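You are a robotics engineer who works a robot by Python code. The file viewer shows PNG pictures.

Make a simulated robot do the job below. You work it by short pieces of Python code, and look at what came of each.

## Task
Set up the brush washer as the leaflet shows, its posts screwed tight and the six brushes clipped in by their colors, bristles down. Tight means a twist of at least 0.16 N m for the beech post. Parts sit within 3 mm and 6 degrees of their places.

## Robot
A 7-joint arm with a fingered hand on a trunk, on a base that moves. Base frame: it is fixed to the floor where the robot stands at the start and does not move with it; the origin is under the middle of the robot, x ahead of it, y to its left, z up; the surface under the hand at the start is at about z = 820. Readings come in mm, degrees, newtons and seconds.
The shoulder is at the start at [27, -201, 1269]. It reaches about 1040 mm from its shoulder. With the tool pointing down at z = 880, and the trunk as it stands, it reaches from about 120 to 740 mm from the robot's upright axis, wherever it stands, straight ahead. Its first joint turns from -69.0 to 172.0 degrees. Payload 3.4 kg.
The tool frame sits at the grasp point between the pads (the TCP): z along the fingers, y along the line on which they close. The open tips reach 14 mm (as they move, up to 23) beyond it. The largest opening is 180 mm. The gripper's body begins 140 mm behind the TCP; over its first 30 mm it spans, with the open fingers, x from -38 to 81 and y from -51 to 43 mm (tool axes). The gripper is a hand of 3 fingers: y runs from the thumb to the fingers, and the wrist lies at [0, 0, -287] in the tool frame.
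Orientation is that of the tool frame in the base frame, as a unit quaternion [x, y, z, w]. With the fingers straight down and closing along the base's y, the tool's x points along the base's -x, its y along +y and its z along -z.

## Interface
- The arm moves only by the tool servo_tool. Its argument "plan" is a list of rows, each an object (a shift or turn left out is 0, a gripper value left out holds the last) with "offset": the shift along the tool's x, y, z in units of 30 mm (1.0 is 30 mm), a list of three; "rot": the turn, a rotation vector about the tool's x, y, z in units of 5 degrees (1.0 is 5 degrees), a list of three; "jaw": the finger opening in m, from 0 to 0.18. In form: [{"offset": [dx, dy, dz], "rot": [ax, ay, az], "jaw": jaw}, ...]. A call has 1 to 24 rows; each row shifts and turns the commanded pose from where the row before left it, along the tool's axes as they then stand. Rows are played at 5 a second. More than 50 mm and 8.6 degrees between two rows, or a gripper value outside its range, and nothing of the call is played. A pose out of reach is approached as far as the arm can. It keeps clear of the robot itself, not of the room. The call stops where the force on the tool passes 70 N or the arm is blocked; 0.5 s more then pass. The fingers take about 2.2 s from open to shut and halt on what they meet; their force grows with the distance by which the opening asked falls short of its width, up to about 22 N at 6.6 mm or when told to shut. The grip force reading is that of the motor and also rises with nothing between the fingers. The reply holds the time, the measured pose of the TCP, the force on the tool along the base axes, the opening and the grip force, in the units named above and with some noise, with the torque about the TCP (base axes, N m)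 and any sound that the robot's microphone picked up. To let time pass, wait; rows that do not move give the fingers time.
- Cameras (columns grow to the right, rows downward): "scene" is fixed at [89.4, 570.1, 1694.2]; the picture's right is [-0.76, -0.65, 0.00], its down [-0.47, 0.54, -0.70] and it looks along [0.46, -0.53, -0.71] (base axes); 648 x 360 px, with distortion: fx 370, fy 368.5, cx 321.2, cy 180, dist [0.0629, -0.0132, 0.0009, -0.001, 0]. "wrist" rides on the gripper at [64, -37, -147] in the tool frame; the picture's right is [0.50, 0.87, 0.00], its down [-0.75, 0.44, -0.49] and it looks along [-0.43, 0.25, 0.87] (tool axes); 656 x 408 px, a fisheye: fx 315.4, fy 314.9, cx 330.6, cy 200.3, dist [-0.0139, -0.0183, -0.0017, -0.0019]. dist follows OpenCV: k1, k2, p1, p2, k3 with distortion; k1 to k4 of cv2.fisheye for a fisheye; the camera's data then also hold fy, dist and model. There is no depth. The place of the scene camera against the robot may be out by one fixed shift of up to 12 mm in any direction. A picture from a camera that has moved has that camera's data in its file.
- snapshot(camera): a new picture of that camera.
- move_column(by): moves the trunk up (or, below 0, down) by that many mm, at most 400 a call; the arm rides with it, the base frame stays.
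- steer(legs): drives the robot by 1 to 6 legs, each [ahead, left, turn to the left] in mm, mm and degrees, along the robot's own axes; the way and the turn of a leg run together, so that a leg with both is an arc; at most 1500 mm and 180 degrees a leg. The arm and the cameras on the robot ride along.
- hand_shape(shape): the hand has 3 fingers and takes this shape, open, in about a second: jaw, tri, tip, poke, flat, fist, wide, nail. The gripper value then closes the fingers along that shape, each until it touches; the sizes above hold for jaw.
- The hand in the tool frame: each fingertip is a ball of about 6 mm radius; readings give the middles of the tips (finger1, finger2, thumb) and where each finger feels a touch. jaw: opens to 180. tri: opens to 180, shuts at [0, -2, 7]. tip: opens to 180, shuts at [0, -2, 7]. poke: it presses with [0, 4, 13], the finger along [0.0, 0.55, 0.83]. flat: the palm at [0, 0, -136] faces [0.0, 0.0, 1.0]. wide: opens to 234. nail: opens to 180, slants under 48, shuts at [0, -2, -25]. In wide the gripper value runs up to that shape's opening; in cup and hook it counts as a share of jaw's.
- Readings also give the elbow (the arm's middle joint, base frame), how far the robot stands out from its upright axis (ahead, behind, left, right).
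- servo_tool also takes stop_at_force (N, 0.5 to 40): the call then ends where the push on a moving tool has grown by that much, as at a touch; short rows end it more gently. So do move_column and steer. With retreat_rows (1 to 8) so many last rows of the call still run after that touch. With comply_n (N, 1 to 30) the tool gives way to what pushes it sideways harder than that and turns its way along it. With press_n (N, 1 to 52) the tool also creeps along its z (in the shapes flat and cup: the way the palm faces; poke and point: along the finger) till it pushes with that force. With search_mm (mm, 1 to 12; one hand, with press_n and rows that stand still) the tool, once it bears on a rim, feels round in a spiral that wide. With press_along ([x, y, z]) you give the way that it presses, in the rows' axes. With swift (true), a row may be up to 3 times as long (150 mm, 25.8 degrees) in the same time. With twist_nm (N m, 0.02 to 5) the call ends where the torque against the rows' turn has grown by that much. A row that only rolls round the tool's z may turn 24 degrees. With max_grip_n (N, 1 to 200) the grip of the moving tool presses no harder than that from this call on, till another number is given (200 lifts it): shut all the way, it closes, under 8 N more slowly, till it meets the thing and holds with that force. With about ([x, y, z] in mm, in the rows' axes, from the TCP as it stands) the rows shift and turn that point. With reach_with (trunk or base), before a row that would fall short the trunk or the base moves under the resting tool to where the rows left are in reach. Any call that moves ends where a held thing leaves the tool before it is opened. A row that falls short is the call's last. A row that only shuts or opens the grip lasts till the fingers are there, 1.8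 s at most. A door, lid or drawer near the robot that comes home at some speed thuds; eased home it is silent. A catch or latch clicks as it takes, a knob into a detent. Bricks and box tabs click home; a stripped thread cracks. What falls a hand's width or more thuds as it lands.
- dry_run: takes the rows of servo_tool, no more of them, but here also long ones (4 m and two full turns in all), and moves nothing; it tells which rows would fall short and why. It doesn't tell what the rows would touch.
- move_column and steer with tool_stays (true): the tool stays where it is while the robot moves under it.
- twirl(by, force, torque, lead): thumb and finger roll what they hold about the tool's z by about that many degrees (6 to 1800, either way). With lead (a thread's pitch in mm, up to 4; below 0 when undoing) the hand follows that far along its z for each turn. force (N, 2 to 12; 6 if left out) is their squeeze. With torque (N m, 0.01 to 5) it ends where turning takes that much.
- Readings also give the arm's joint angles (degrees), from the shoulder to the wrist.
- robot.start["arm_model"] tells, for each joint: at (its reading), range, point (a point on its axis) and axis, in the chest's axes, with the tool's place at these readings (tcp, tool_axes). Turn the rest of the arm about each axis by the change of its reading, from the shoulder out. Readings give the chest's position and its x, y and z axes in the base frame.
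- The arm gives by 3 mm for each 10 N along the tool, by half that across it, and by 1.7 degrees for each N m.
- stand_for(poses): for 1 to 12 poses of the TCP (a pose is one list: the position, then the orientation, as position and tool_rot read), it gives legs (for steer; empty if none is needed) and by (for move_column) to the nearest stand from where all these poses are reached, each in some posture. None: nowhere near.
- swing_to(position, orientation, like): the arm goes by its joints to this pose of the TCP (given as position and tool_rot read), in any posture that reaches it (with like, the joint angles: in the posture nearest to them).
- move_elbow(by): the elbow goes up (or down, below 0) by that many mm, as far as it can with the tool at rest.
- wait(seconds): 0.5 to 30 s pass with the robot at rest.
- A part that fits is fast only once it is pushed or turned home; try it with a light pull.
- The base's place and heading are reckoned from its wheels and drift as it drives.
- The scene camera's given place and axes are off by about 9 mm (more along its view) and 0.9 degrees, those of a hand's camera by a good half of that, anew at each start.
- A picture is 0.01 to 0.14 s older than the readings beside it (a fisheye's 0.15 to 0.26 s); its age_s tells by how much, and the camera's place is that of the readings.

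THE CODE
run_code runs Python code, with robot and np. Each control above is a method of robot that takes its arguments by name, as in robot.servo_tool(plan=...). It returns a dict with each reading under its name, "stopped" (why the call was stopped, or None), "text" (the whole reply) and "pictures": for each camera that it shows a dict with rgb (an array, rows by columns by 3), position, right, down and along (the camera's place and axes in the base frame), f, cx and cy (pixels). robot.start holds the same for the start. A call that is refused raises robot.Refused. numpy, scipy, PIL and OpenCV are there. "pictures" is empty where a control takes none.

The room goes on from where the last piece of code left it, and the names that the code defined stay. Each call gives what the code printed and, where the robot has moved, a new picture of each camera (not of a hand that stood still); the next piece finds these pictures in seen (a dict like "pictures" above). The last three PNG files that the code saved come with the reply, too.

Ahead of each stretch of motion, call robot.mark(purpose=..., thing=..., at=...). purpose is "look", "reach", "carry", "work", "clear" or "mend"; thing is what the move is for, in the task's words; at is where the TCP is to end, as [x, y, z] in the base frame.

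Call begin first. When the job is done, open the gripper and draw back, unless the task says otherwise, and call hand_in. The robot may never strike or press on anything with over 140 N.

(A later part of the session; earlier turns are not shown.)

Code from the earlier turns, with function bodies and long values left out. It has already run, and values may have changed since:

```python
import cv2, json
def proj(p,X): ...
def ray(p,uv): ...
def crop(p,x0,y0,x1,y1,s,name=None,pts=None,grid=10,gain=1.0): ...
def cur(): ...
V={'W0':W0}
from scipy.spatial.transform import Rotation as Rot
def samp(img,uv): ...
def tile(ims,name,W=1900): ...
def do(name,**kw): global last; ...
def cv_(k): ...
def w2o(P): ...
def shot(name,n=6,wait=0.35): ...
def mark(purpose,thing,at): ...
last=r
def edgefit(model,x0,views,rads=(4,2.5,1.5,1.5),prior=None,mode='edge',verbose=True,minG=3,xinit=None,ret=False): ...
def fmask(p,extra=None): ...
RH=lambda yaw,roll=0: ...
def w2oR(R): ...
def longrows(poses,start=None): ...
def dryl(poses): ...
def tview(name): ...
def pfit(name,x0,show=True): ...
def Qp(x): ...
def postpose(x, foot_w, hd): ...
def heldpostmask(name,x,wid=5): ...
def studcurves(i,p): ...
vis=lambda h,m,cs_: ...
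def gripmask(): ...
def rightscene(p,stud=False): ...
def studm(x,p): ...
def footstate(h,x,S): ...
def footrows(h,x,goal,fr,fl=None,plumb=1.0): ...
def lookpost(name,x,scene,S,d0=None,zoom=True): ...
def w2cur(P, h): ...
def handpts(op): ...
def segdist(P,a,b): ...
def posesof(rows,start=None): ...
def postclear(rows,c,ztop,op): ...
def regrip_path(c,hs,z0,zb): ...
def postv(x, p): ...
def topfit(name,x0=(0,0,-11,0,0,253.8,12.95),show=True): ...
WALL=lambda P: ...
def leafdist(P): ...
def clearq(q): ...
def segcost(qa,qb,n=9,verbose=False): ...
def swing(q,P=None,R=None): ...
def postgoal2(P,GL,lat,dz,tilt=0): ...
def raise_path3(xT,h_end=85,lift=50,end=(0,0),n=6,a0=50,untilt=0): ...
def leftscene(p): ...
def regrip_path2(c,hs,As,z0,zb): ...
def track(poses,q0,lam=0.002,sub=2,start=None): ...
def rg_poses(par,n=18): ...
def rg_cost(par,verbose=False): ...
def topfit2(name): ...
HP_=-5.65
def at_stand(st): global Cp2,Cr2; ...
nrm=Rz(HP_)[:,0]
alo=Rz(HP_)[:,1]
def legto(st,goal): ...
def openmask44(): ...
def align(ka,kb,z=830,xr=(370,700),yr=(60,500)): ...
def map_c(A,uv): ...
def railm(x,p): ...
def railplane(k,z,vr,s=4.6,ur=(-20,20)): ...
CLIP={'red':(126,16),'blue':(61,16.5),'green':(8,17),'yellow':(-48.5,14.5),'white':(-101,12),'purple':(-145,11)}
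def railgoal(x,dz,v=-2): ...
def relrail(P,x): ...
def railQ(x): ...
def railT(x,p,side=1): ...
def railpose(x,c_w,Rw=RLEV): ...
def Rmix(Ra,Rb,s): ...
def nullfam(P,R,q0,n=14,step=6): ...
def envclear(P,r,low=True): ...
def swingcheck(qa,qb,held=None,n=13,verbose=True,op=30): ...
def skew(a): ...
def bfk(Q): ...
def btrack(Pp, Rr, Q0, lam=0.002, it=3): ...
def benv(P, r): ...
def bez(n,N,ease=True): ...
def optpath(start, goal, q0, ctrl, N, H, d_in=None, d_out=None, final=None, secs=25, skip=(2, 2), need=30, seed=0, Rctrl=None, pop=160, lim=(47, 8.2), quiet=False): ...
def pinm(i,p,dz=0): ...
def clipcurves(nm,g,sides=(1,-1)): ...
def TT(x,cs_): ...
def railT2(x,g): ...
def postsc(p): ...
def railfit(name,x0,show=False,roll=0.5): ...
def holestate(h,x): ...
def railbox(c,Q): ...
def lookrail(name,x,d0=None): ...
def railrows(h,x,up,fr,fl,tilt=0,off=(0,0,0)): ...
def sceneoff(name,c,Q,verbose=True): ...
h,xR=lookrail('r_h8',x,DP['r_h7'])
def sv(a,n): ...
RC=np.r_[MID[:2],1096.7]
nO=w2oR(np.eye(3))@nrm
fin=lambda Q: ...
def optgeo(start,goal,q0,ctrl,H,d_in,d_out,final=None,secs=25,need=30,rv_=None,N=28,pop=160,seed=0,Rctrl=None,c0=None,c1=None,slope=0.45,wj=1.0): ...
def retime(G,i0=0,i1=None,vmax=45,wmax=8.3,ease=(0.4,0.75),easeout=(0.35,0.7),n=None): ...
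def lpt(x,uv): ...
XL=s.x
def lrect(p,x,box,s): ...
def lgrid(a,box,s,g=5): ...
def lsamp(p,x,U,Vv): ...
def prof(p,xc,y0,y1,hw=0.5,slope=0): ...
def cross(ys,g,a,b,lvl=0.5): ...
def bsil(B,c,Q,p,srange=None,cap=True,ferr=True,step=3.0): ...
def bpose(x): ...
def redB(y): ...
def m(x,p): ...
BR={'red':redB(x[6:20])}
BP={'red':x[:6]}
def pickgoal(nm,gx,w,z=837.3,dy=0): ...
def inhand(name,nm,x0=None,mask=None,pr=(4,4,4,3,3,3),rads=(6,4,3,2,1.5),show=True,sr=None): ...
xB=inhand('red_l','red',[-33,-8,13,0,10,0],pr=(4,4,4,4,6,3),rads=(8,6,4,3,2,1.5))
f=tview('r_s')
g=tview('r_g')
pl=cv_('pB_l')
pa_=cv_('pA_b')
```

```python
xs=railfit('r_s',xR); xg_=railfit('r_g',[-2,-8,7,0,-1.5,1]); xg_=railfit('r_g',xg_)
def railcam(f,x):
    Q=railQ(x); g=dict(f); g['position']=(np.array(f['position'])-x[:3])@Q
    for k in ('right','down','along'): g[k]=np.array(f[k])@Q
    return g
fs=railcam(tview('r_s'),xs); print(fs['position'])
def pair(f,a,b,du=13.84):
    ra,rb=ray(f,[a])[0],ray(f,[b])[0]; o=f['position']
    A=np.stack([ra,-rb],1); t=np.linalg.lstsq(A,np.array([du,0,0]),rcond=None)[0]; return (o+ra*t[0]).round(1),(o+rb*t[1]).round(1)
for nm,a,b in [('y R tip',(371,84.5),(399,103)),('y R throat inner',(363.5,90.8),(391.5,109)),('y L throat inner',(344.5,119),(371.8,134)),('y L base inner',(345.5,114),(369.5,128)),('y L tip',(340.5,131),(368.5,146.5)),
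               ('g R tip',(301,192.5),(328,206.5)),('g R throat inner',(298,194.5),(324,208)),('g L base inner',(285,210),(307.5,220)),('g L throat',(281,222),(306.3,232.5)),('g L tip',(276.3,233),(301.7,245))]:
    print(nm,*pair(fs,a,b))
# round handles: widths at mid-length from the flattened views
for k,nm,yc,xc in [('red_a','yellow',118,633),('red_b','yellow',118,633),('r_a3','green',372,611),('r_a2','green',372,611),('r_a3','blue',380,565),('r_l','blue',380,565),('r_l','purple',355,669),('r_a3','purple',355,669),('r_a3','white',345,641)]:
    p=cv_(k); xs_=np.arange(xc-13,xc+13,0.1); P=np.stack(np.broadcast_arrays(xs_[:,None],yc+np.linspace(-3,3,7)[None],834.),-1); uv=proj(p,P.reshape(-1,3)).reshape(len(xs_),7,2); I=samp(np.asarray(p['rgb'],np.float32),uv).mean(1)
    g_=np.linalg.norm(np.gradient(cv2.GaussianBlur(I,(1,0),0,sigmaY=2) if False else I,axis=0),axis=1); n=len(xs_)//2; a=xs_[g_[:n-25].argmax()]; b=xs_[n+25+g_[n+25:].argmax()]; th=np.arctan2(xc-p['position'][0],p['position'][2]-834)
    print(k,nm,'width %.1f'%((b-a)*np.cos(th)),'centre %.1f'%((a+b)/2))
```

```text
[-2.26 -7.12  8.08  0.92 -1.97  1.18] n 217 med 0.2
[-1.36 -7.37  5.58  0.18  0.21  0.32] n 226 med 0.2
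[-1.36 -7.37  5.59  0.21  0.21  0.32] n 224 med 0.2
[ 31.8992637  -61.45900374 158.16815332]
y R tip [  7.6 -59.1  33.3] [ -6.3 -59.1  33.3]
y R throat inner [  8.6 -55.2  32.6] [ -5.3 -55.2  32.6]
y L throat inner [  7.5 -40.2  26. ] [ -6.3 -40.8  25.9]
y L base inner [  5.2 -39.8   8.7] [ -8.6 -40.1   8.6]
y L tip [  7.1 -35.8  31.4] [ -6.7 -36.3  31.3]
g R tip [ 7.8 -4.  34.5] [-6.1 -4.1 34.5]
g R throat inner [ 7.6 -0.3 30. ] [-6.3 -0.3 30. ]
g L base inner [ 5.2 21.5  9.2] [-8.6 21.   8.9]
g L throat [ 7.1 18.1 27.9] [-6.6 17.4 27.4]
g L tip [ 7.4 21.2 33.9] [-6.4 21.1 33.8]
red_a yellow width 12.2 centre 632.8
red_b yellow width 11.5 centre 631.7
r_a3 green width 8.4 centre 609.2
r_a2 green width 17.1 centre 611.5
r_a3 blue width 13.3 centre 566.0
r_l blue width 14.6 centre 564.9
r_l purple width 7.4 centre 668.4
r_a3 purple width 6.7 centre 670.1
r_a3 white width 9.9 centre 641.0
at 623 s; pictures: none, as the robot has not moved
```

```python
mark('mend','red brush',cur()[0]+[0,0,-29.5])
r=do('servo_tool',plan=[{'offset':[0,0,d/30]} for d in (7,12,8,2.5)]+[{'jaw':0.084}])
h=shot('red_c',10,wait=0.35); h['mask']=fmask(h)
x=edgefit(lambda x,p:bsil(BR['red'],*bpose(x),p,srange=(8,146)),[565,132,834,266.5,0.5,0],[h],rads=(8,6,4,3,2,1.5),prior=[4,4,2,3,0.7,0.3]); BP['red']=x
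c,Q=bpose(x); t,R=h['T']; print('brush in tool',(R.T@(c-t)).round(1),np.degrees(Rot.from_matrix(R.T@Q).as_rotvec()).round(1))
crop(h,150,0,480,380,3.4,'a.png',pts=proj(h,np.vstack(bsil(BR['red'],c,Q,h,srange=(8,146)))),grid=20)
```

```text
t 625.7 stopped: None | pos [572.0, 164.2, 841.7] z [-0.001 -0.001 -1.   ] y [ 0.998 -0.068 -0.001] F [0.2, -0.7, 0.0] T [0.01, 0.0, 0.01] open 83.7 gf 0.1
   q [64.8, 19.9, -73.9, 89.1, -115.2, 95.8, -116.1] tips [[41.1, 23.9, 7.2], [-41.1, 23.9, 8.0], [-0.4, -48.9, 6.7]]
    {"joints allow a turn about the tool's z of": [300.0, -60.0]}
[562.82 130.73 833.86 265.41   0.43  -0.02] n 125 med 0.31
brush in tool [-33.6  -8.4   7.9] [-0.1  0.5  0.6]
at 626 s; pictures: scene, wrist, a.png
```

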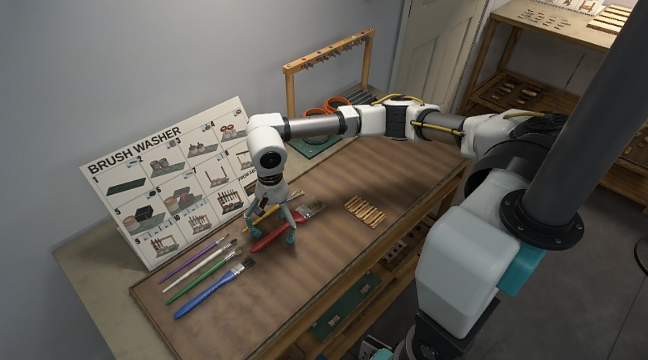

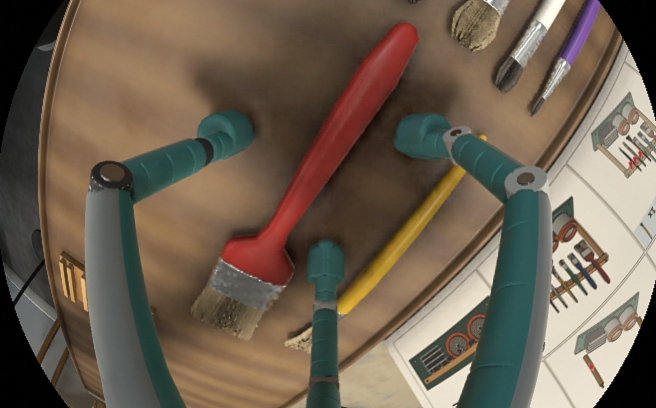

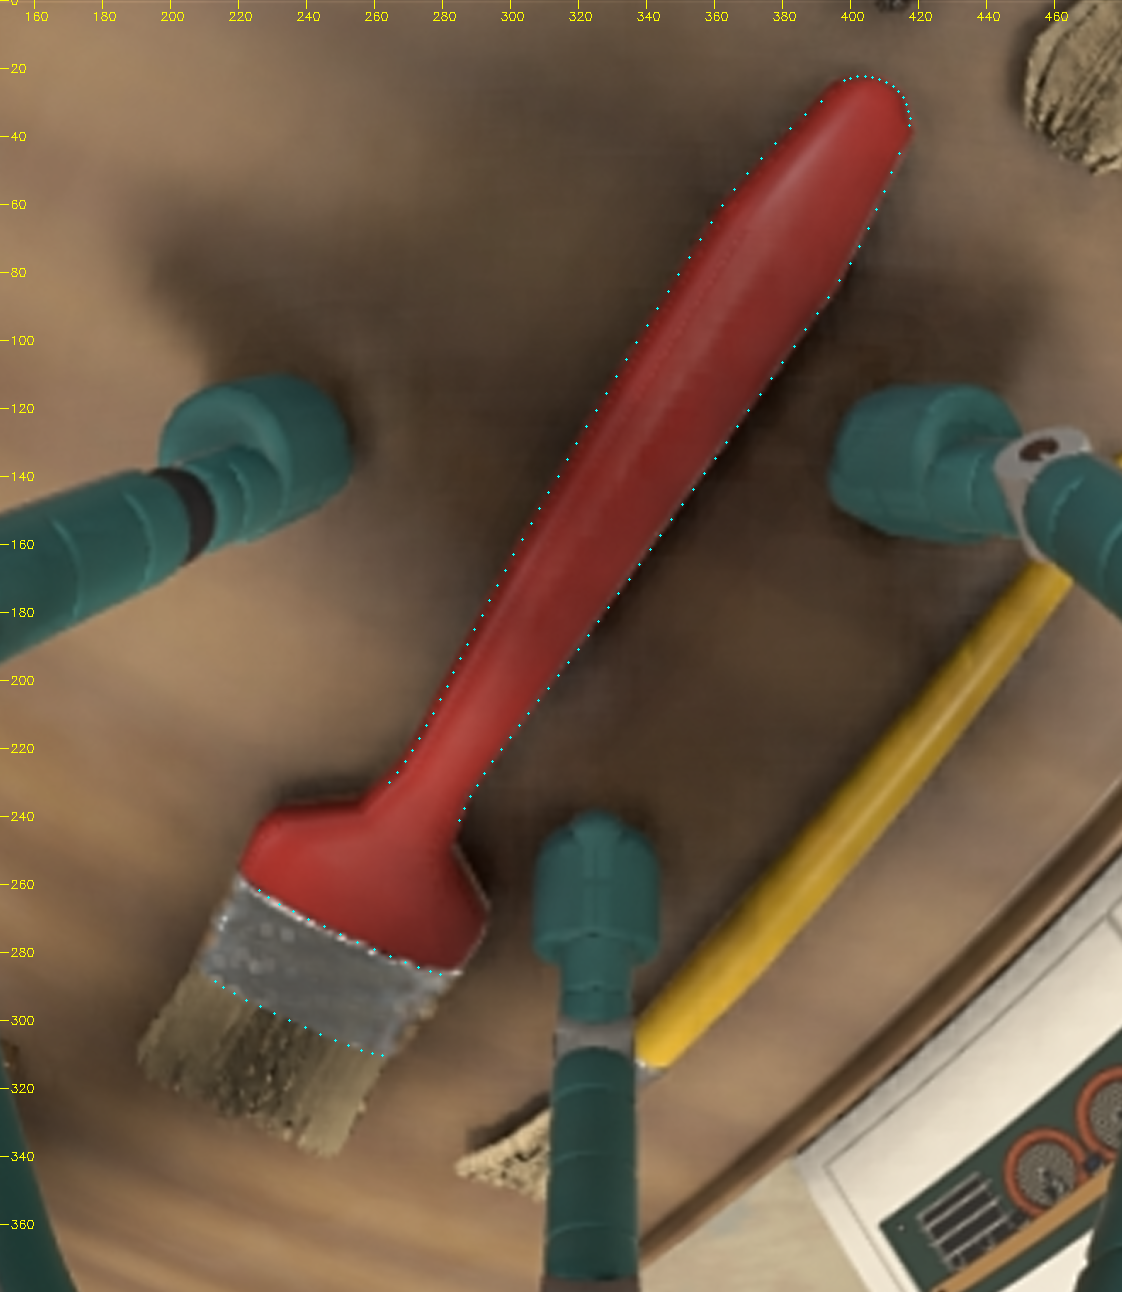

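```python
t,R=h['T']; d=R.T@(c+Q@np.array([-67,11,0])-t); print(d)
prof_=np.array([.13,.3,.33,.19,.05]); up=[-5,-2,0,4,2.3]
mark('mend','red brush',cur()[0]+cur()[1]@np.array([d[0],d[1],0]))
r=do('servo_tool',plan=[{'offset':[d[0]*a/30,d[1]*b/30,u/30],'rot':[0,0,0.12*b]} for a,b,u in zip(prof_,[.6,.4,0,0,0],up)])
h=shot('red_d',10,wait=0.35); h['mask']=fmask(h)
x=edgefit(lambda x,p:bsil(BR['red'],*bpose(x),p,srange=(50,146),cap=False),BP['red'],[h],rads=(8,6,4,3,2,1.5),prior=[4,4,2,3,0.7,0.3])
c,Q=bpose(x); t,R=h['T']; print('brush in tool',(R.T@(c-t)).round(1),np.degrees(Rot.from_matrix(R.T@Q).as_rotvec()).round(1))
crop(h,170,0,500,330,3.8,'a.png',pts=proj(h,np.vstack(bsil(BR['red'],c,Q,h,srange=(50,146),cap=False))),grid=20)
```

```text
[-100.71953578    1.90676085    8.45571359]
t 627.2 stopped: None | pos [564.9, 64.5, 841.0] z [-0.003  0.    -1.   ] y [ 0.997 -0.075 -0.003] F [0.4, 0.0, 0.3] T [0.02, -0.01, -0.01] open 83.7 gf 0.0
   q [63.3, 33.4, -71.8, 96.2, -113.0, 94.3, -121.9] tips [[41.1, 23.9, 7.2], [-41.1, 23.9, 8.0], [-0.4, -48.9, 6.7]]
    {"joints allow a turn about the tool's z of": [310.0, -50.0]}
[561.26 125.34 832.97 265.06   1.11  -0.04] n 64 med 0.35
brush in tool [ 63.5 -10.6   9.1] [-0.2  1.2  0.5]
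at 627 s; pictures: scene, wrist, a.png
```

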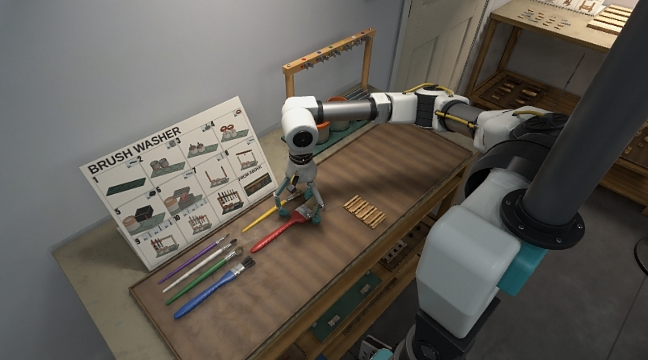

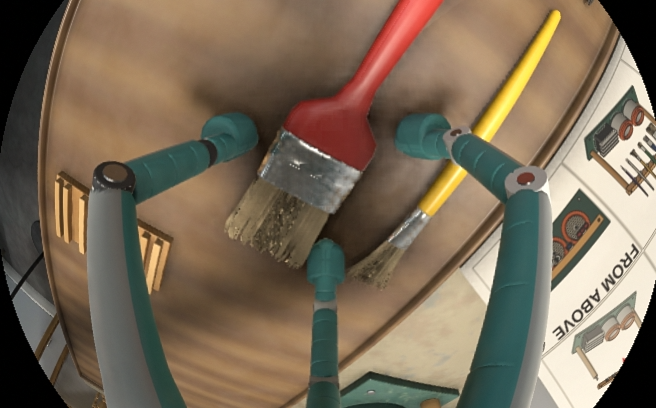

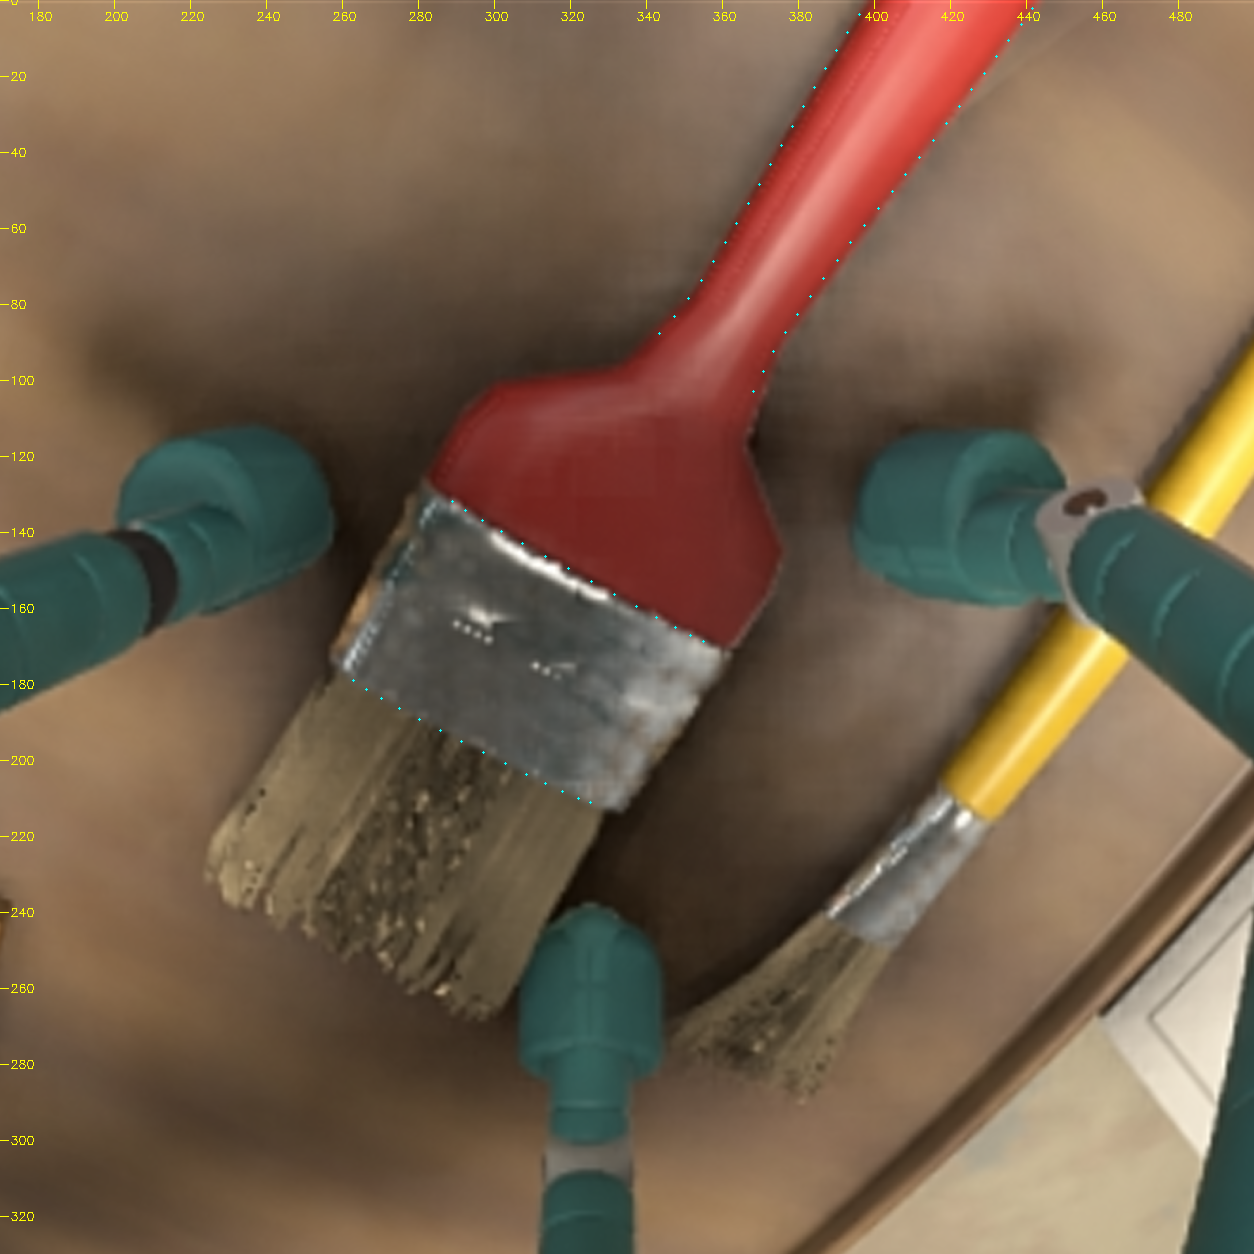

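```python
mark('reach','red brush',cur()[0]+cur()[1]@np.array([-3.5,-0.5,0]))
r=do('servo_tool',plan=[{'offset':[-3.5/30,-0.5/30,-0.3/30],'jaw':0.070},{'jaw':0.0625},{},{}],max_grip_n=16)
shot('red_e',8,wait=0.3); f=tview('red_e'); crop(f,170,0,500,330,3.8,'a.png',grid=20);
```

```text
t 629.1 stopped: None | pos [565.7, 61.2, 841.3] z [-0.003 -0.003 -1.   ] y [ 0.997 -0.075 -0.003] F [-0.3, -1.1, 0.7] T [0.0, 0.01, -0.05] open 64.9 gf 5.5
   q [63.2, 33.9, -71.8, 96.4, -112.9, 94.2, -122.1] tips [[30.1, 18.7, 6.8], [-33.1, 19.5, 7.0], [-0.7, -39.6, 7.3]]
    {'mean force': [0.08, -0.01, 0.08], 'touch': [[30.4, 14.7, 7.0], [-33.4, 15.7, 7.1], [0.4, -35.1, 7.4]], "joints allow a turn about the tool's z of": [310.0, -50.0]}
at 629 s; pictures: scene, wrist, a.png
```

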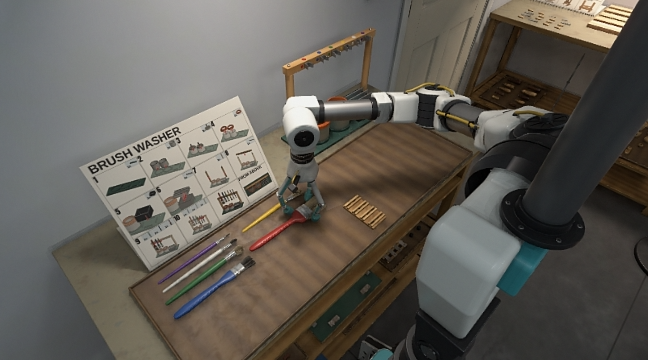

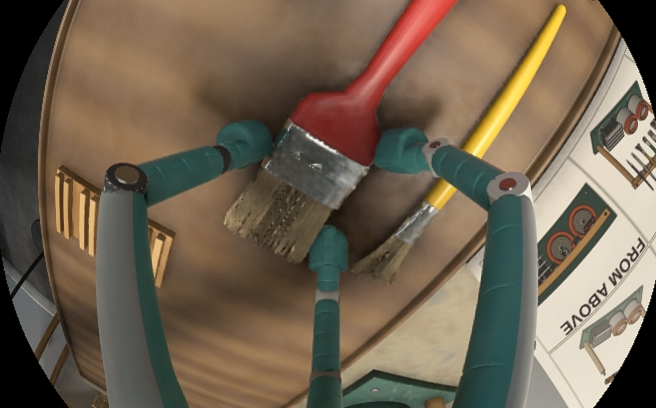

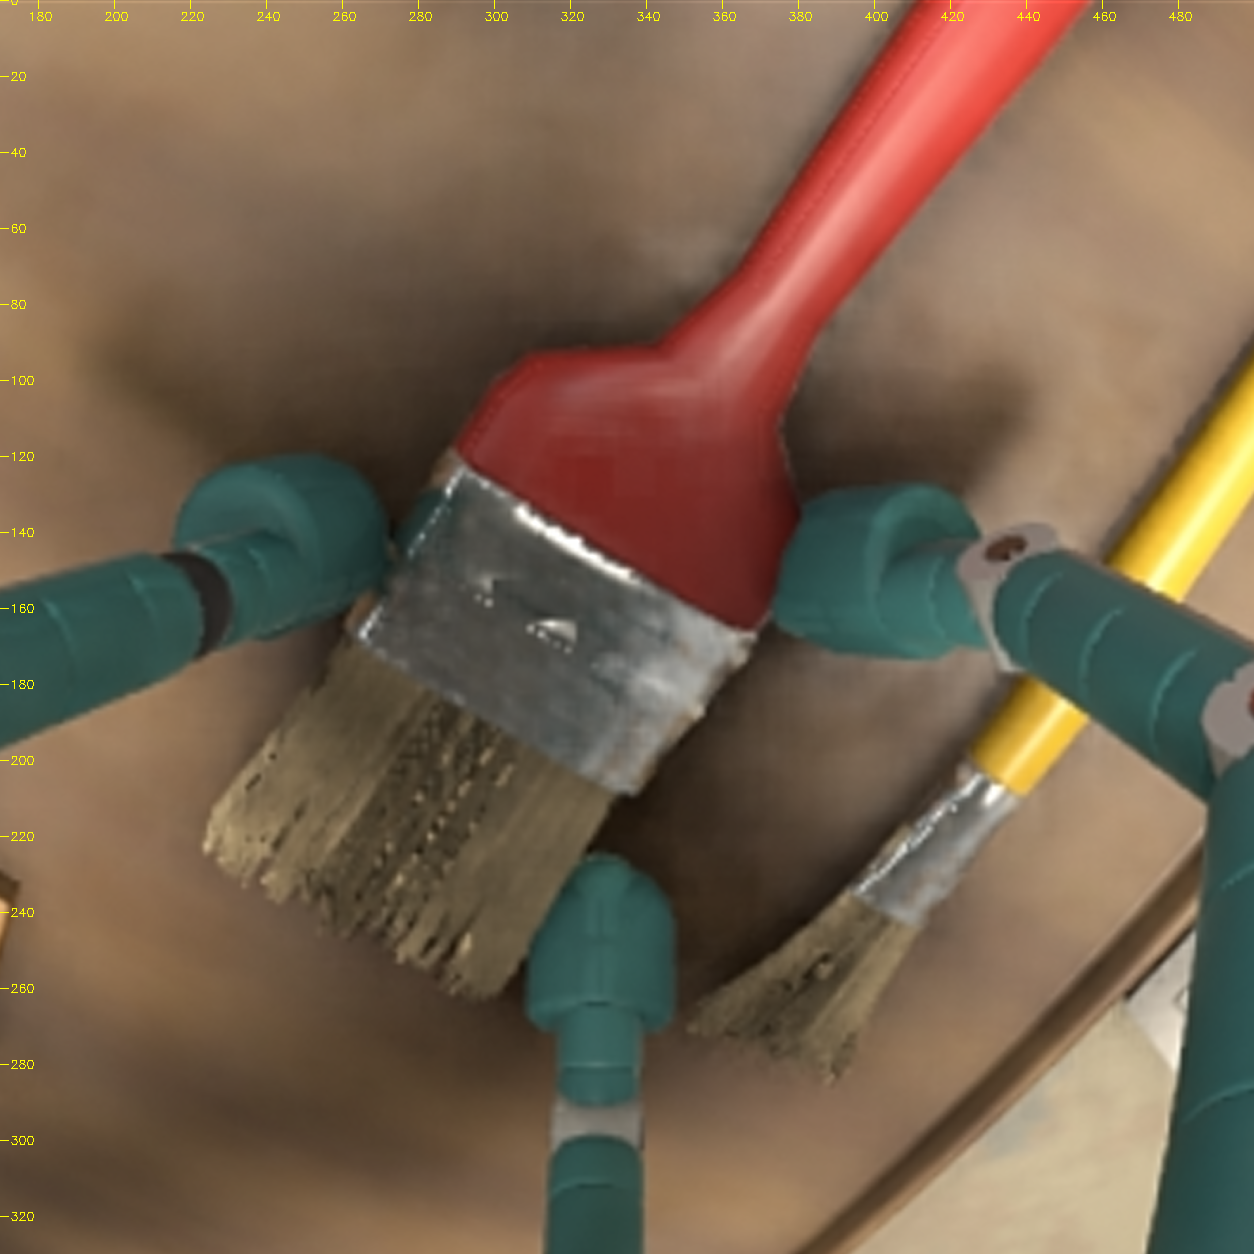

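```python
r=do('servo_tool',plan=[{'jaw':0.059},{}],max_grip_n=16)
shot('red_f',10,wait=0.35)
def redcur(x,p,sr=(60,146)):
    c=np.array(x[:3]); Q=Rot.from_rotvec(np.radians(x[3:6])).as_matrix(); return bsil(BR['red'],c,Q,p,srange=sr,cap=False,step=2)
f=tview('red_f'); f['mask']=np.ones((408,656),np.float32)
xB=edgefit(redcur,[67,-8.5,9,0,1,3],[f],rads=(8,6,4,3,2,1.5),prior=[4,4,1,0.7,0.7,4])
crop(f,170,0,500,330,3.8,'a.png',pts=proj(f,np.vstack(redcur(xB,f))),grid=20);
```

```text
t 630.2 stopped: None | pos [565.9, 61.2, 841.3] z [-0.003 -0.003 -1.   ] y [ 0.997 -0.075 -0.003] F [0.6, -0.2, -0.2] T [-0.03, 0.01, 0.01] open 60.4 gf 2.1
   q [63.2, 33.9, -71.8, 96.5, -112.9, 94.2, -122.1] tips [[24.3, 19.3, 5.8], [-28.8, 19.3, 7.0], [-0.4, -39.1, 7.0]]
    {'mean force': [0.17, -0.11, 0.37], 'touch': [[24.8, 15.1, 6.7], [-28.5, 15.2, 5.8], [0.5, -34.3, 6.5]], "joints allow a turn about the tool's z of": [310.0, -50.0]}
[67.09 -6.21  8.95 -0.64  1.78  1.51] n 78 med 0.27
at 630 s; pictures: scene, wrist, a.png
```

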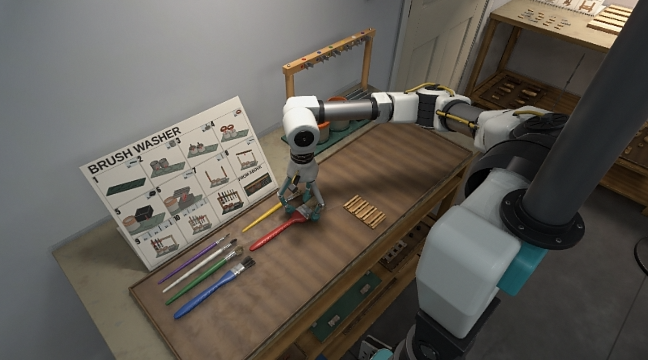

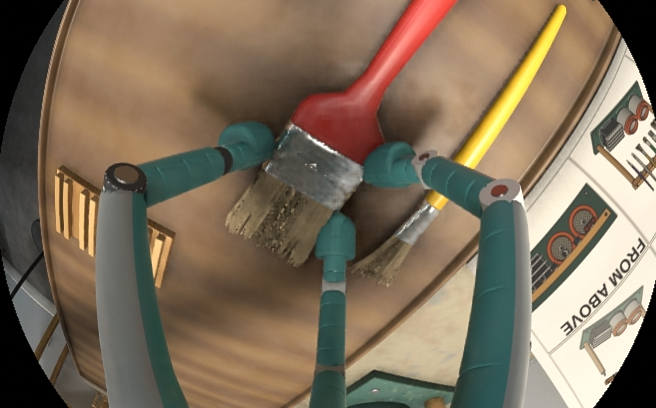

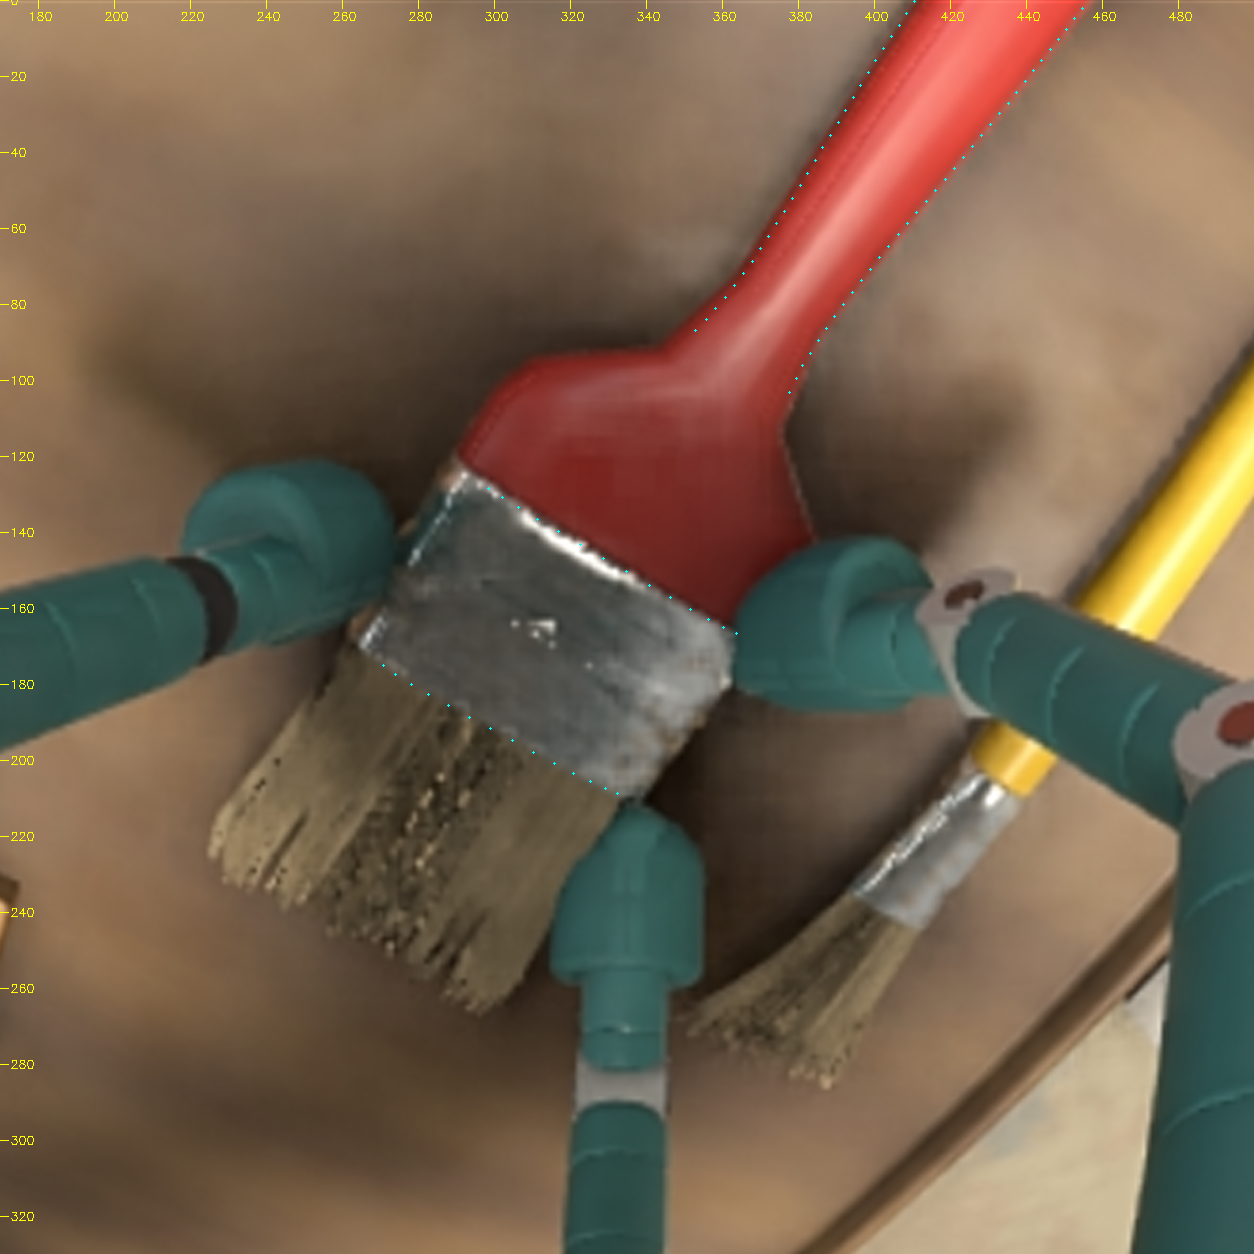

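```python
r=do('servo_tool',plan=[{'jaw':0.046},{},{}],max_grip_n=15)
shot('red_h',10,wait=0.35)
f=tview('red_h'); f['mask']=np.ones((408,656),np.float32)
xB=edgefit(redcur,xB,[f],rads=(6,4,3,2,1.5),prior=[4,4,1,0.7,0.7,4])
crop(f,170,0,500,330,3.8,'a.png',pts=proj(f,np.vstack(redcur(xB,f))),grid=20);
```

```text
t 631.6 stopped: None | pos [565.8, 61.2, 841.1] z [-0.003  0.    -1.   ] y [ 0.997 -0.075 -0.003] F [-0.6, -0.5, -0.1] T [0.01, -0.03, -0.03] open 50.5 gf 13.2
   q [63.2, 34.0, -71.8, 96.5, -112.9, 94.2, -122.1] tips [[10.1, 17.0, 2.6], [-11.1, 16.6, 4.3], [-0.2, -37.2, 6.4]]
    {'mean force': [-0.02, -0.26, 0.06], 'touch': [[9.6, 14.5, 3.2], [-13.8, 15.0, 4.8], [0.3, -34.0, 7.7]], "joints allow a turn about the tool's z of": [310.0, -50.0]}
[67.37 -8.19  8.76 -1.01  1.93 -0.25] n 70 med 0.28
at 632 s; pictures: scene, wrist, a.png
```

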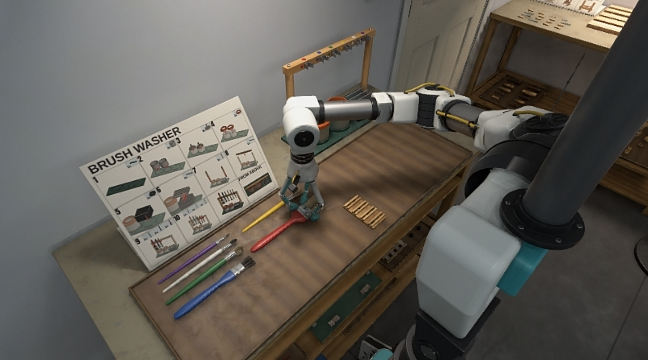

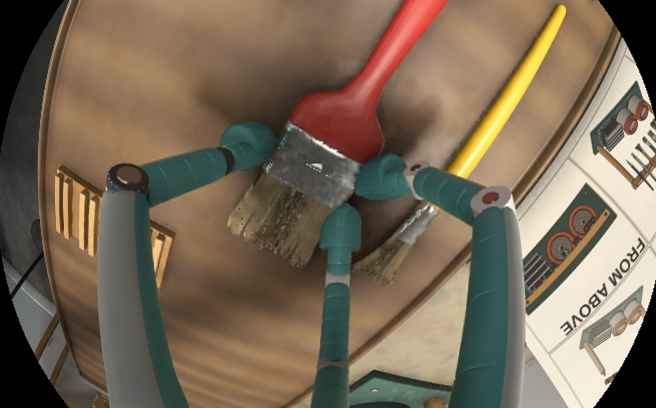

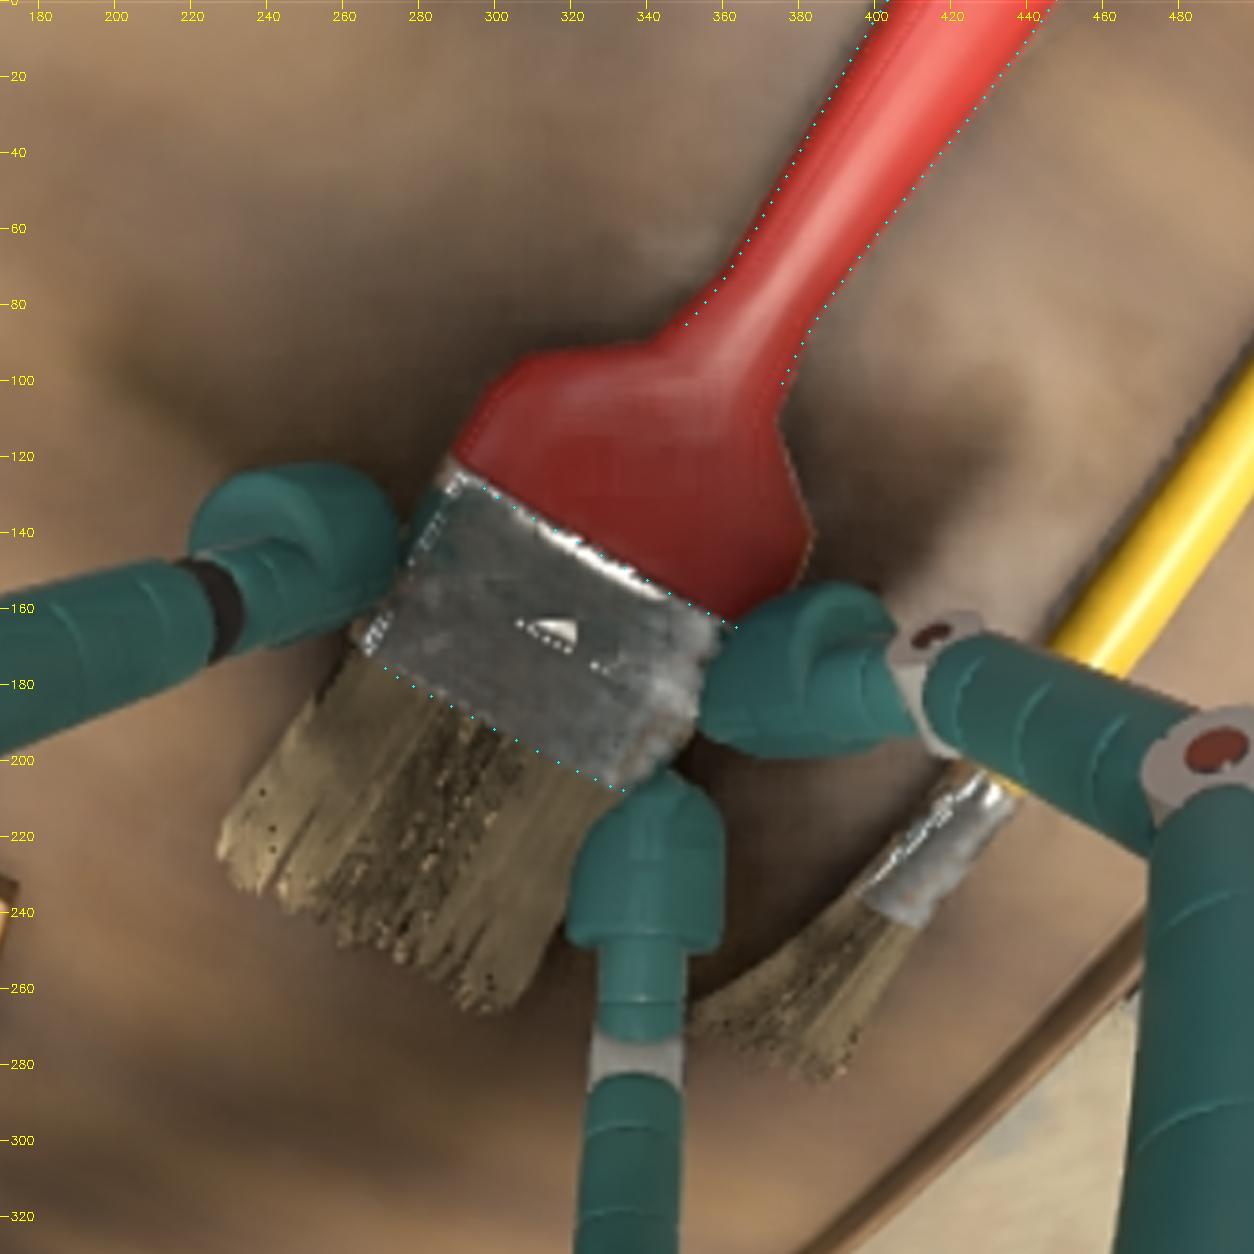

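```python
RB=RH(HP_)   # a clipped brush's frame: x up, z toward the wall
def xQ(x): return Rot.from_rotvec(np.radians(x[3:6])).as_matrix()
def clipgoal(nm,x,w,up=0,left=0):
    R=RB@xQ(x).T; c=RC+(CLIP[nm][0]+left)*alo-w*nrm+[0,0,up]; return c-R@np.array(x[:3]),R
def heldpts(nm,x,L):
    a=BR[nm]['a']; P=[np.r_[a-s,0,0,9] for s in np.arange(5,L,25)]
    if nm=='red': P+=[np.r_[a-s,y,0,9] for s in (170,210,250) for y in (-20,20)]
    P=np.array(P); P[:,:3]=np.array(x[:3])+P[:,:3]@xQ(x).T; return P
xB[3:5]=[-0.5,1.0]
Cp2=np.array(last['chest position']); Cr2=np.array(last['chest axes']).T
q0=np.array(last['joint angles']); p0,R0=cur()
tg,Rg=clipgoal('red',xB,50); Pg=w2o(tg); Rg=w2oR(Rg); print(Pg)
H=np.vstack([handpts(52)[::2],heldpts('red',xB,257)])
ZLOW=835
ctrl=[p0+(Pg-p0)*s+np.array([-30,0,45])*np.sin(np.pi*s) for s in (.15,.38,.62,.85)]
fin=lambda Q:np.maximum(0,22-Q[:,5])**2*1.0
G=optgeo((p0,R0),(Pg,Rg),q0,ctrl,H,np.array([0,0,60.]),-nO*60,final=fin,secs=40,need=40,slope=0.55)
ps=retime(G,wmax=7.5,vmax=40,ease=(0.25,0.55,0.85),easeout=(0.25,0.55,0.85)); print(len(ps))
for p,R in ps: print(p.round(0),R[:,2].round(2),R[:,0].round(2))
r=dryl(ps)
```

```text
[ 753.29759275 -215.5434219  1029.46072437]
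gens 61 cost 475
len 419 turn 125; clear [-1. 10. 20. 29. 38. 46. 53. 60. 66. 71. 76. 79. 83. 87. 85. 77. 44. 47.
 49. 47. 42. 41. 40. 38. 37. 32. 23. 11.] arm 138.0 
  end [[3.0, 23.0, 12.0, 106.0, -146.0, 23.0, -100.0], [3.0, 27.0, 10.0, 108.0, -152.0, 23.0, -89.0]] maxstep 7.0 margin 12.0 min|q6| 7.0 err 0.002 elbow [ 127. -188.  918.]
20
[568.  60. 851.] [ 0.    0.01 -1.  ] [0.08 1.   0.01]
[576.  56. 866.] [ 0.04  0.06 -1.  ] [0.11 0.99 0.06]
[590.  47. 884.] [ 0.1   0.13 -0.99] [0.15 0.98 0.15]
[605.  37. 901.] [ 0.18  0.21 -0.96] [0.19 0.95 0.25]
[621.  25. 916.] [ 0.26  0.28 -0.92] [0.22 0.91 0.34]
[635.  12. 931.] [ 0.35  0.34 -0.87] [0.25 0.86 0.44]
[649.  -3. 944.] [ 0.43  0.39 -0.81] [0.27 0.81 0.52]
[662. -18. 957.] [ 0.52  0.41 -0.75] [0.27 0.75 0.61]
[674. -35. 967.] [ 0.61  0.43 -0.67] [0.27 0.68 0.68]
[685. -51. 977.] [ 0.69  0.43 -0.58] [0.25 0.61 0.75]
[695. -68. 985.] [ 0.76  0.43 -0.49] [0.22 0.54 0.81]
[705. -84. 994.] [ 0.82  0.41 -0.39] [0.18 0.47 0.87]
[ 715. -100. 1004.] [ 0.88  0.39 -0.28] [0.12 0.39 0.91]
[ 723. -118. 1017.] [ 0.92  0.35 -0.18] [0.07 0.32 0.95]
[ 727. -138. 1029.] [ 0.96  0.27 -0.11] [0.05 0.24 0.97]
[ 728. -160. 1035.] [ 0.98  0.17 -0.07] [0.04 0.17 0.98]
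[ 730. -181. 1035.] [ 1.    0.07 -0.05] [0.04 0.1  0.99]
[ 735. -200. 1033.] [ 1.   -0.02 -0.03] [0.03 0.04 1.  ]
[ 744. -212. 1030.] [ 1.   -0.08 -0.02] [0.02 0.   1.  ]
[ 753. -216. 1029.] [ 1.   -0.09 -0.02] [ 0.02 -0.01  1.  ]
every row is in reach
at 632 s; pictures: scene, wrist
```

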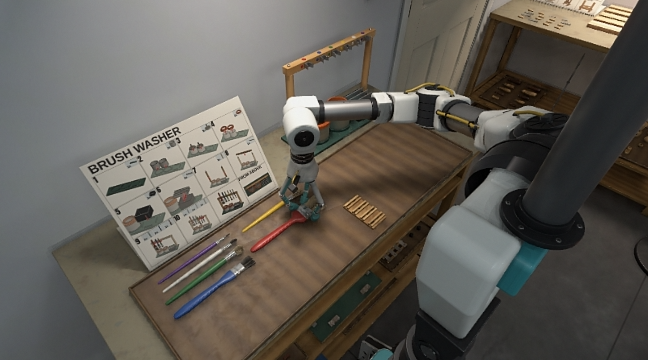

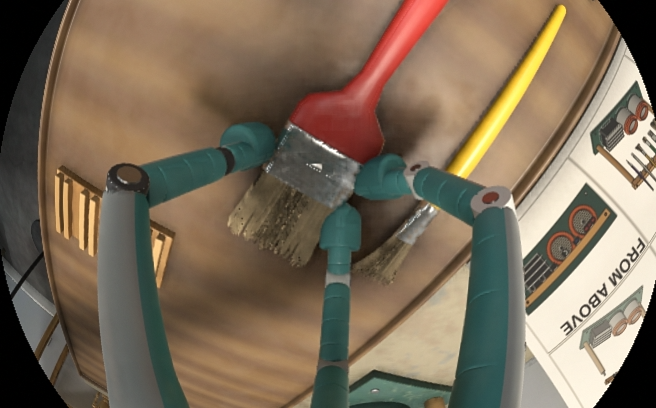

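```python
def mk():
    global optgeo2
    def optgeo2(*a,**k): pass
_bt=btrack
def with_q6(fn,qmin=18,w=1.0):
    # adds a penalty on small joint 6 through the tracking error channel
    def bt(P,R,Q0,lam=0.002,it=3):
        Q,er,el=_bt(P,R,Q0,lam,it); er=er+ (w*(np.maximum(0,qmin-Q[:,1:,5])**2).sum(1)/3e3+0.008*((qmin-Q[:,1:,5]).max(1)>0))[:,None]; return Q,er,el
    global btrack
    btrack=bt
    try: return fn()
    finally: btrack=_bt
G=with_q6(lambda:optgeo((p0,R0),(Pg,Rg),q0,ctrl,H,np.array([0,0,60.]),-nO*60,final=fin,secs=45,need=40,slope=0.55))
ps=retime(G,wmax=7.5,vmax=40,ease=(0.25,0.55,0.85),easeout=(0.25,0.55,0.85)); print(len(ps))
Q_,e=track(ps,q0)
for (p,R),q in zip(ps,Q_[1:]): print(p.round(0),R[:,2].round(2),R[:,0].round(2),q.round(0))
```

```text
gens 64 cost 491
len 455 turn 127; clear [ 1. 14. 25. 34. 40. 44. 46. 47. 43. 41. 41. 42. 44. 46. 44. 44. 46. 51.
 59. 68. 60. 41. 42. 40. 35. 31. 23. 11.] arm 138.0 
  end [[3.0, 24.0, 12.0, 107.0, -147.0, 23.0, -97.0], [3.0, 28.0, 9.0, 108.0, -154.0, 23.0, -86.0]] maxstep 6.0 margin 10.0 min|q6| 17.0 err 0.009 elbow [ 126. -194.  921.]
21
[568.  61. 850.] [ 0.    0.01 -1.  ] [0.08 1.   0.01] [  64.   35.  -71.   96. -112.   94. -123.]
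[579.  60. 867.] [ 0.02  0.06 -1.  ] [0.11 0.99 0.06] [  64.   36.  -69.   96. -110.   92. -123.]
[598.  56. 885.] [ 0.07  0.14 -0.99] [0.15 0.98 0.15] [  63.   39.  -66.   97. -108.   89. -124.]
[619.  51. 902.] [ 0.13  0.23 -0.96] [0.18 0.95 0.26] [  62.   42.  -62.   97. -107.   84. -125.]
[639.  43. 915.] [ 0.21  0.32 -0.93] [0.21 0.91 0.36] [  59.   45.  -59.   97. -105.   78. -126.]
[658.  34. 926.] [ 0.29  0.39 -0.87] [0.22 0.86 0.45] [  57.   48.  -56.   97. -103.   71. -128.]
[674.  23. 935.] [ 0.38  0.44 -0.81] [0.21 0.81 0.54] [  53.   51.  -53.   98. -102.   63. -129.]
[689.  12. 940.] [ 0.47  0.48 -0.74] [0.19 0.76 0.62] [  49.   53.  -51.   99. -101.   55. -131.]
[702.   1. 943.] [ 0.56  0.5  -0.66] [0.17 0.71 0.68] [  44.   56.  -49.   99. -101.   46. -132.]
[713.  -8. 944.] [ 0.65  0.5  -0.57] [0.14 0.66 0.74] [  40.   57.  -47.  100. -103.   37. -132.]
[722. -15. 948.] [ 0.73  0.49 -0.48] [0.11 0.61 0.79] [  35.   58.  -46.  101. -106.   28. -129.]
[730. -22. 956.] [ 0.8   0.46 -0.39] [0.09 0.55 0.83] [  31.   58.  -43.  102. -113.   21. -121.]
[736. -33. 969.] [ 0.86  0.42 -0.3 ] [0.07 0.48 0.87] [  25.   56.  -36.  104. -123.   18. -112.]
[739. -50. 986.] [ 0.91  0.36 -0.22] [0.06 0.41 0.91] [  18.   53.  -26.  106. -132.   18. -105.]
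[ 739.  -74. 1002.] [ 0.94  0.3  -0.15] [0.05 0.34 0.94] [  11.   49.  -16.  108. -137.   18. -100.]
[ 737. -103. 1015.] [ 0.97  0.22 -0.1 ] [0.04 0.26 0.96] [   6.   44.   -8.  110. -141.   19.  -98.]
[ 735. -135. 1024.] [ 0.99  0.13 -0.06] [0.03 0.19 0.98] [   2.   39.   -1.  111. -144.   20.  -96.]
[ 733. -167. 1029.] [ 1.    0.05 -0.03] [0.03 0.11 0.99] [   0.   34.    5.  111. -146.   21.  -94.]
[ 736. -195. 1031.] [ 1.   -0.03 -0.02] [0.02 0.04 1.  ] [   0.   30.    9.  110. -148.   22.  -93.]
[ 745. -212. 1030.] [ 1.   -0.08 -0.02] [0.02 0.   1.  ] [   2.   27.   11.  109. -150.   23.  -92.]
[ 753. -216. 1029.] [ 1.   -0.09 -0.02] [ 0.02 -0.01  1.  ] [   3.   26.   10.  107. -150.   23.  -92.]
at 632 s; pictures: none, as the robot has not moved
```

```python
LC=np.array([w2o(p) for p in lpt(XL,[[420,297],[0,297],[420,0]])])
def leafdist(P):
    a=LC[0]; u=LC[1]-a; Lu=np.linalg.norm(u); u=u/Lu; v=LC[2]-a; L=np.linalg.norm(v); v=v/L; D=P-a
    return np.linalg.norm(D-np.clip(D@u,-4,Lu+15)[:,None]*u-np.clip(D@v,0,L+8)[:,None]*v,axis=1)
G=with_q6(lambda:optgeo((p0,R0),(Pg,Rg),q0,ctrl,H,np.array([0,0,60.]),-nO*60,final=fin,secs=45,need=42,slope=0.55),qmin=16)
ps=retime(G,wmax=7.5,vmax=40,ease=(0.25,0.55,0.85),easeout=(0.25,0.55,0.85)); print(len(ps))
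Q_,e=track(ps,q0)
for (p,R),q in zip(ps,Q_[1:]): print(p.round(0),R[:,2].round(2),R[:,0].round(2),q.round(0))
print(robot.dry_run(plan=longrows(ps))['text'][:200])
```

```text
gens 80 cost 486
len 441 turn 127; clear [-0. 11. 21. 30. 37. 42. 46. 49. 45. 43. 42. 43. 45. 46. 46. 47. 50. 55.
 63. 71. 64. 43. 45. 42. 37. 32. 24. 11.] arm 138.0 
  end [[3.0, 24.0, 12.0, 107.0, -147.0, 23.0, -97.0], [3.0, 28.0, 9.0, 108.0, -154.0, 23.0, -86.0]] maxstep 6.0 margin 10.0 min|q6| 15.0 err 0.009 elbow [ 126. -194.  921.]
21
[568.  61. 850.] [ 0.    0.01 -1.  ] [0.08 1.   0.01] [  64.   35.  -71.   96. -112.   94. -123.]
[577.  57. 867.] [ 0.03  0.05 -1.  ] [0.11 0.99 0.06] [  64.   37.  -69.   97. -111.   93. -123.]
[594.  51. 884.] [ 0.08  0.13 -0.99] [0.15 0.98 0.14] [  63.   40.  -66.   98. -109.   89. -123.]
[611.  44. 901.] [ 0.15  0.22 -0.96] [0.18 0.95 0.25] [  61.   43.  -63.   99. -107.   83. -124.]
[628.  37. 915.] [ 0.23  0.3  -0.93] [0.2  0.92 0.35] [  59.   47.  -59.  100. -106.   77. -125.]
[643.  29. 927.] [ 0.31  0.38 -0.87] [0.2  0.87 0.45] [  56.   50.  -56.  101. -104.   70. -126.]
[657.  21. 937.] [ 0.39  0.44 -0.81] [0.2  0.82 0.54] [  52.   53.  -54.  102. -103.   62. -128.]
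[670.  12. 943.] [ 0.48  0.48 -0.74] [0.18 0.76 0.62] [  48.   56.  -51.  103. -102.   54. -129.]
[682.   2. 947.] [ 0.56  0.5  -0.65] [0.16 0.71 0.69] [  43.   59.  -49.  103. -101.   45. -130.]
[693.  -9. 949.] [ 0.65  0.51 -0.57] [0.14 0.66 0.74] [  39.   60.  -48.  104. -102.   35. -130.]
[705. -19. 951.] [ 0.73  0.49 -0.48] [0.12 0.6  0.79] [  35.   61.  -46.  104. -106.   26. -127.]
[715. -31. 956.] [ 0.8   0.46 -0.39] [0.09 0.55 0.83] [  31.   61.  -44.  104. -113.   20. -120.]
[724. -45. 968.] [ 0.86  0.41 -0.3 ] [0.07 0.48 0.87] [  24.   59.  -36.  105. -123.   16. -110.]
[729. -62. 984.] [ 0.91  0.36 -0.22] [0.06 0.41 0.91] [  17.   56.  -26.  107. -131.   16. -104.]
[ 731.  -84. 1002.] [ 0.94  0.3  -0.15] [0.05 0.33 0.94] [  10.   52.  -16.  108. -136.   16. -100.]
[ 731. -110. 1017.] [ 0.97  0.23 -0.1 ] [0.04 0.25 0.97] [   5.   47.   -8.  110. -139.   17.  -97.]
[ 731. -138. 1027.] [ 0.99  0.14 -0.06] [0.03 0.18 0.98] [   2.   41.   -1.  111. -142.   19.  -95.]
[ 731. -168. 1032.] [ 1.    0.05 -0.03] [0.03 0.1  0.99] [   0.   35.    5.  111. -145.   20.  -93.]
[ 736. -195. 1032.] [ 1.   -0.03 -0.02] [0.02 0.04 1.  ] [   0.   30.    9.  110. -148.   22.  -92.]
[ 745. -212. 1030.] [ 1.   -0.08 -0.02] [0.02 0.   1.  ] [   2.   27.   11.  109. -150.   23.  -92.]
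[ 753. -216. 1029.] [ 1.   -0.09 -0.02] [ 0.02 -0.01  1.  ] [   3.   26.   10.  107. -150.   23.  -92.]
every row is in reach
fingertips at the last pose, as now bent (base frame): [[752.0, -233.0, 1043.0], [753.0, -233.0, 1021.0], [761.0, -180.0, 1033.0]]
at 632 s; pictures: scene, wrist
```

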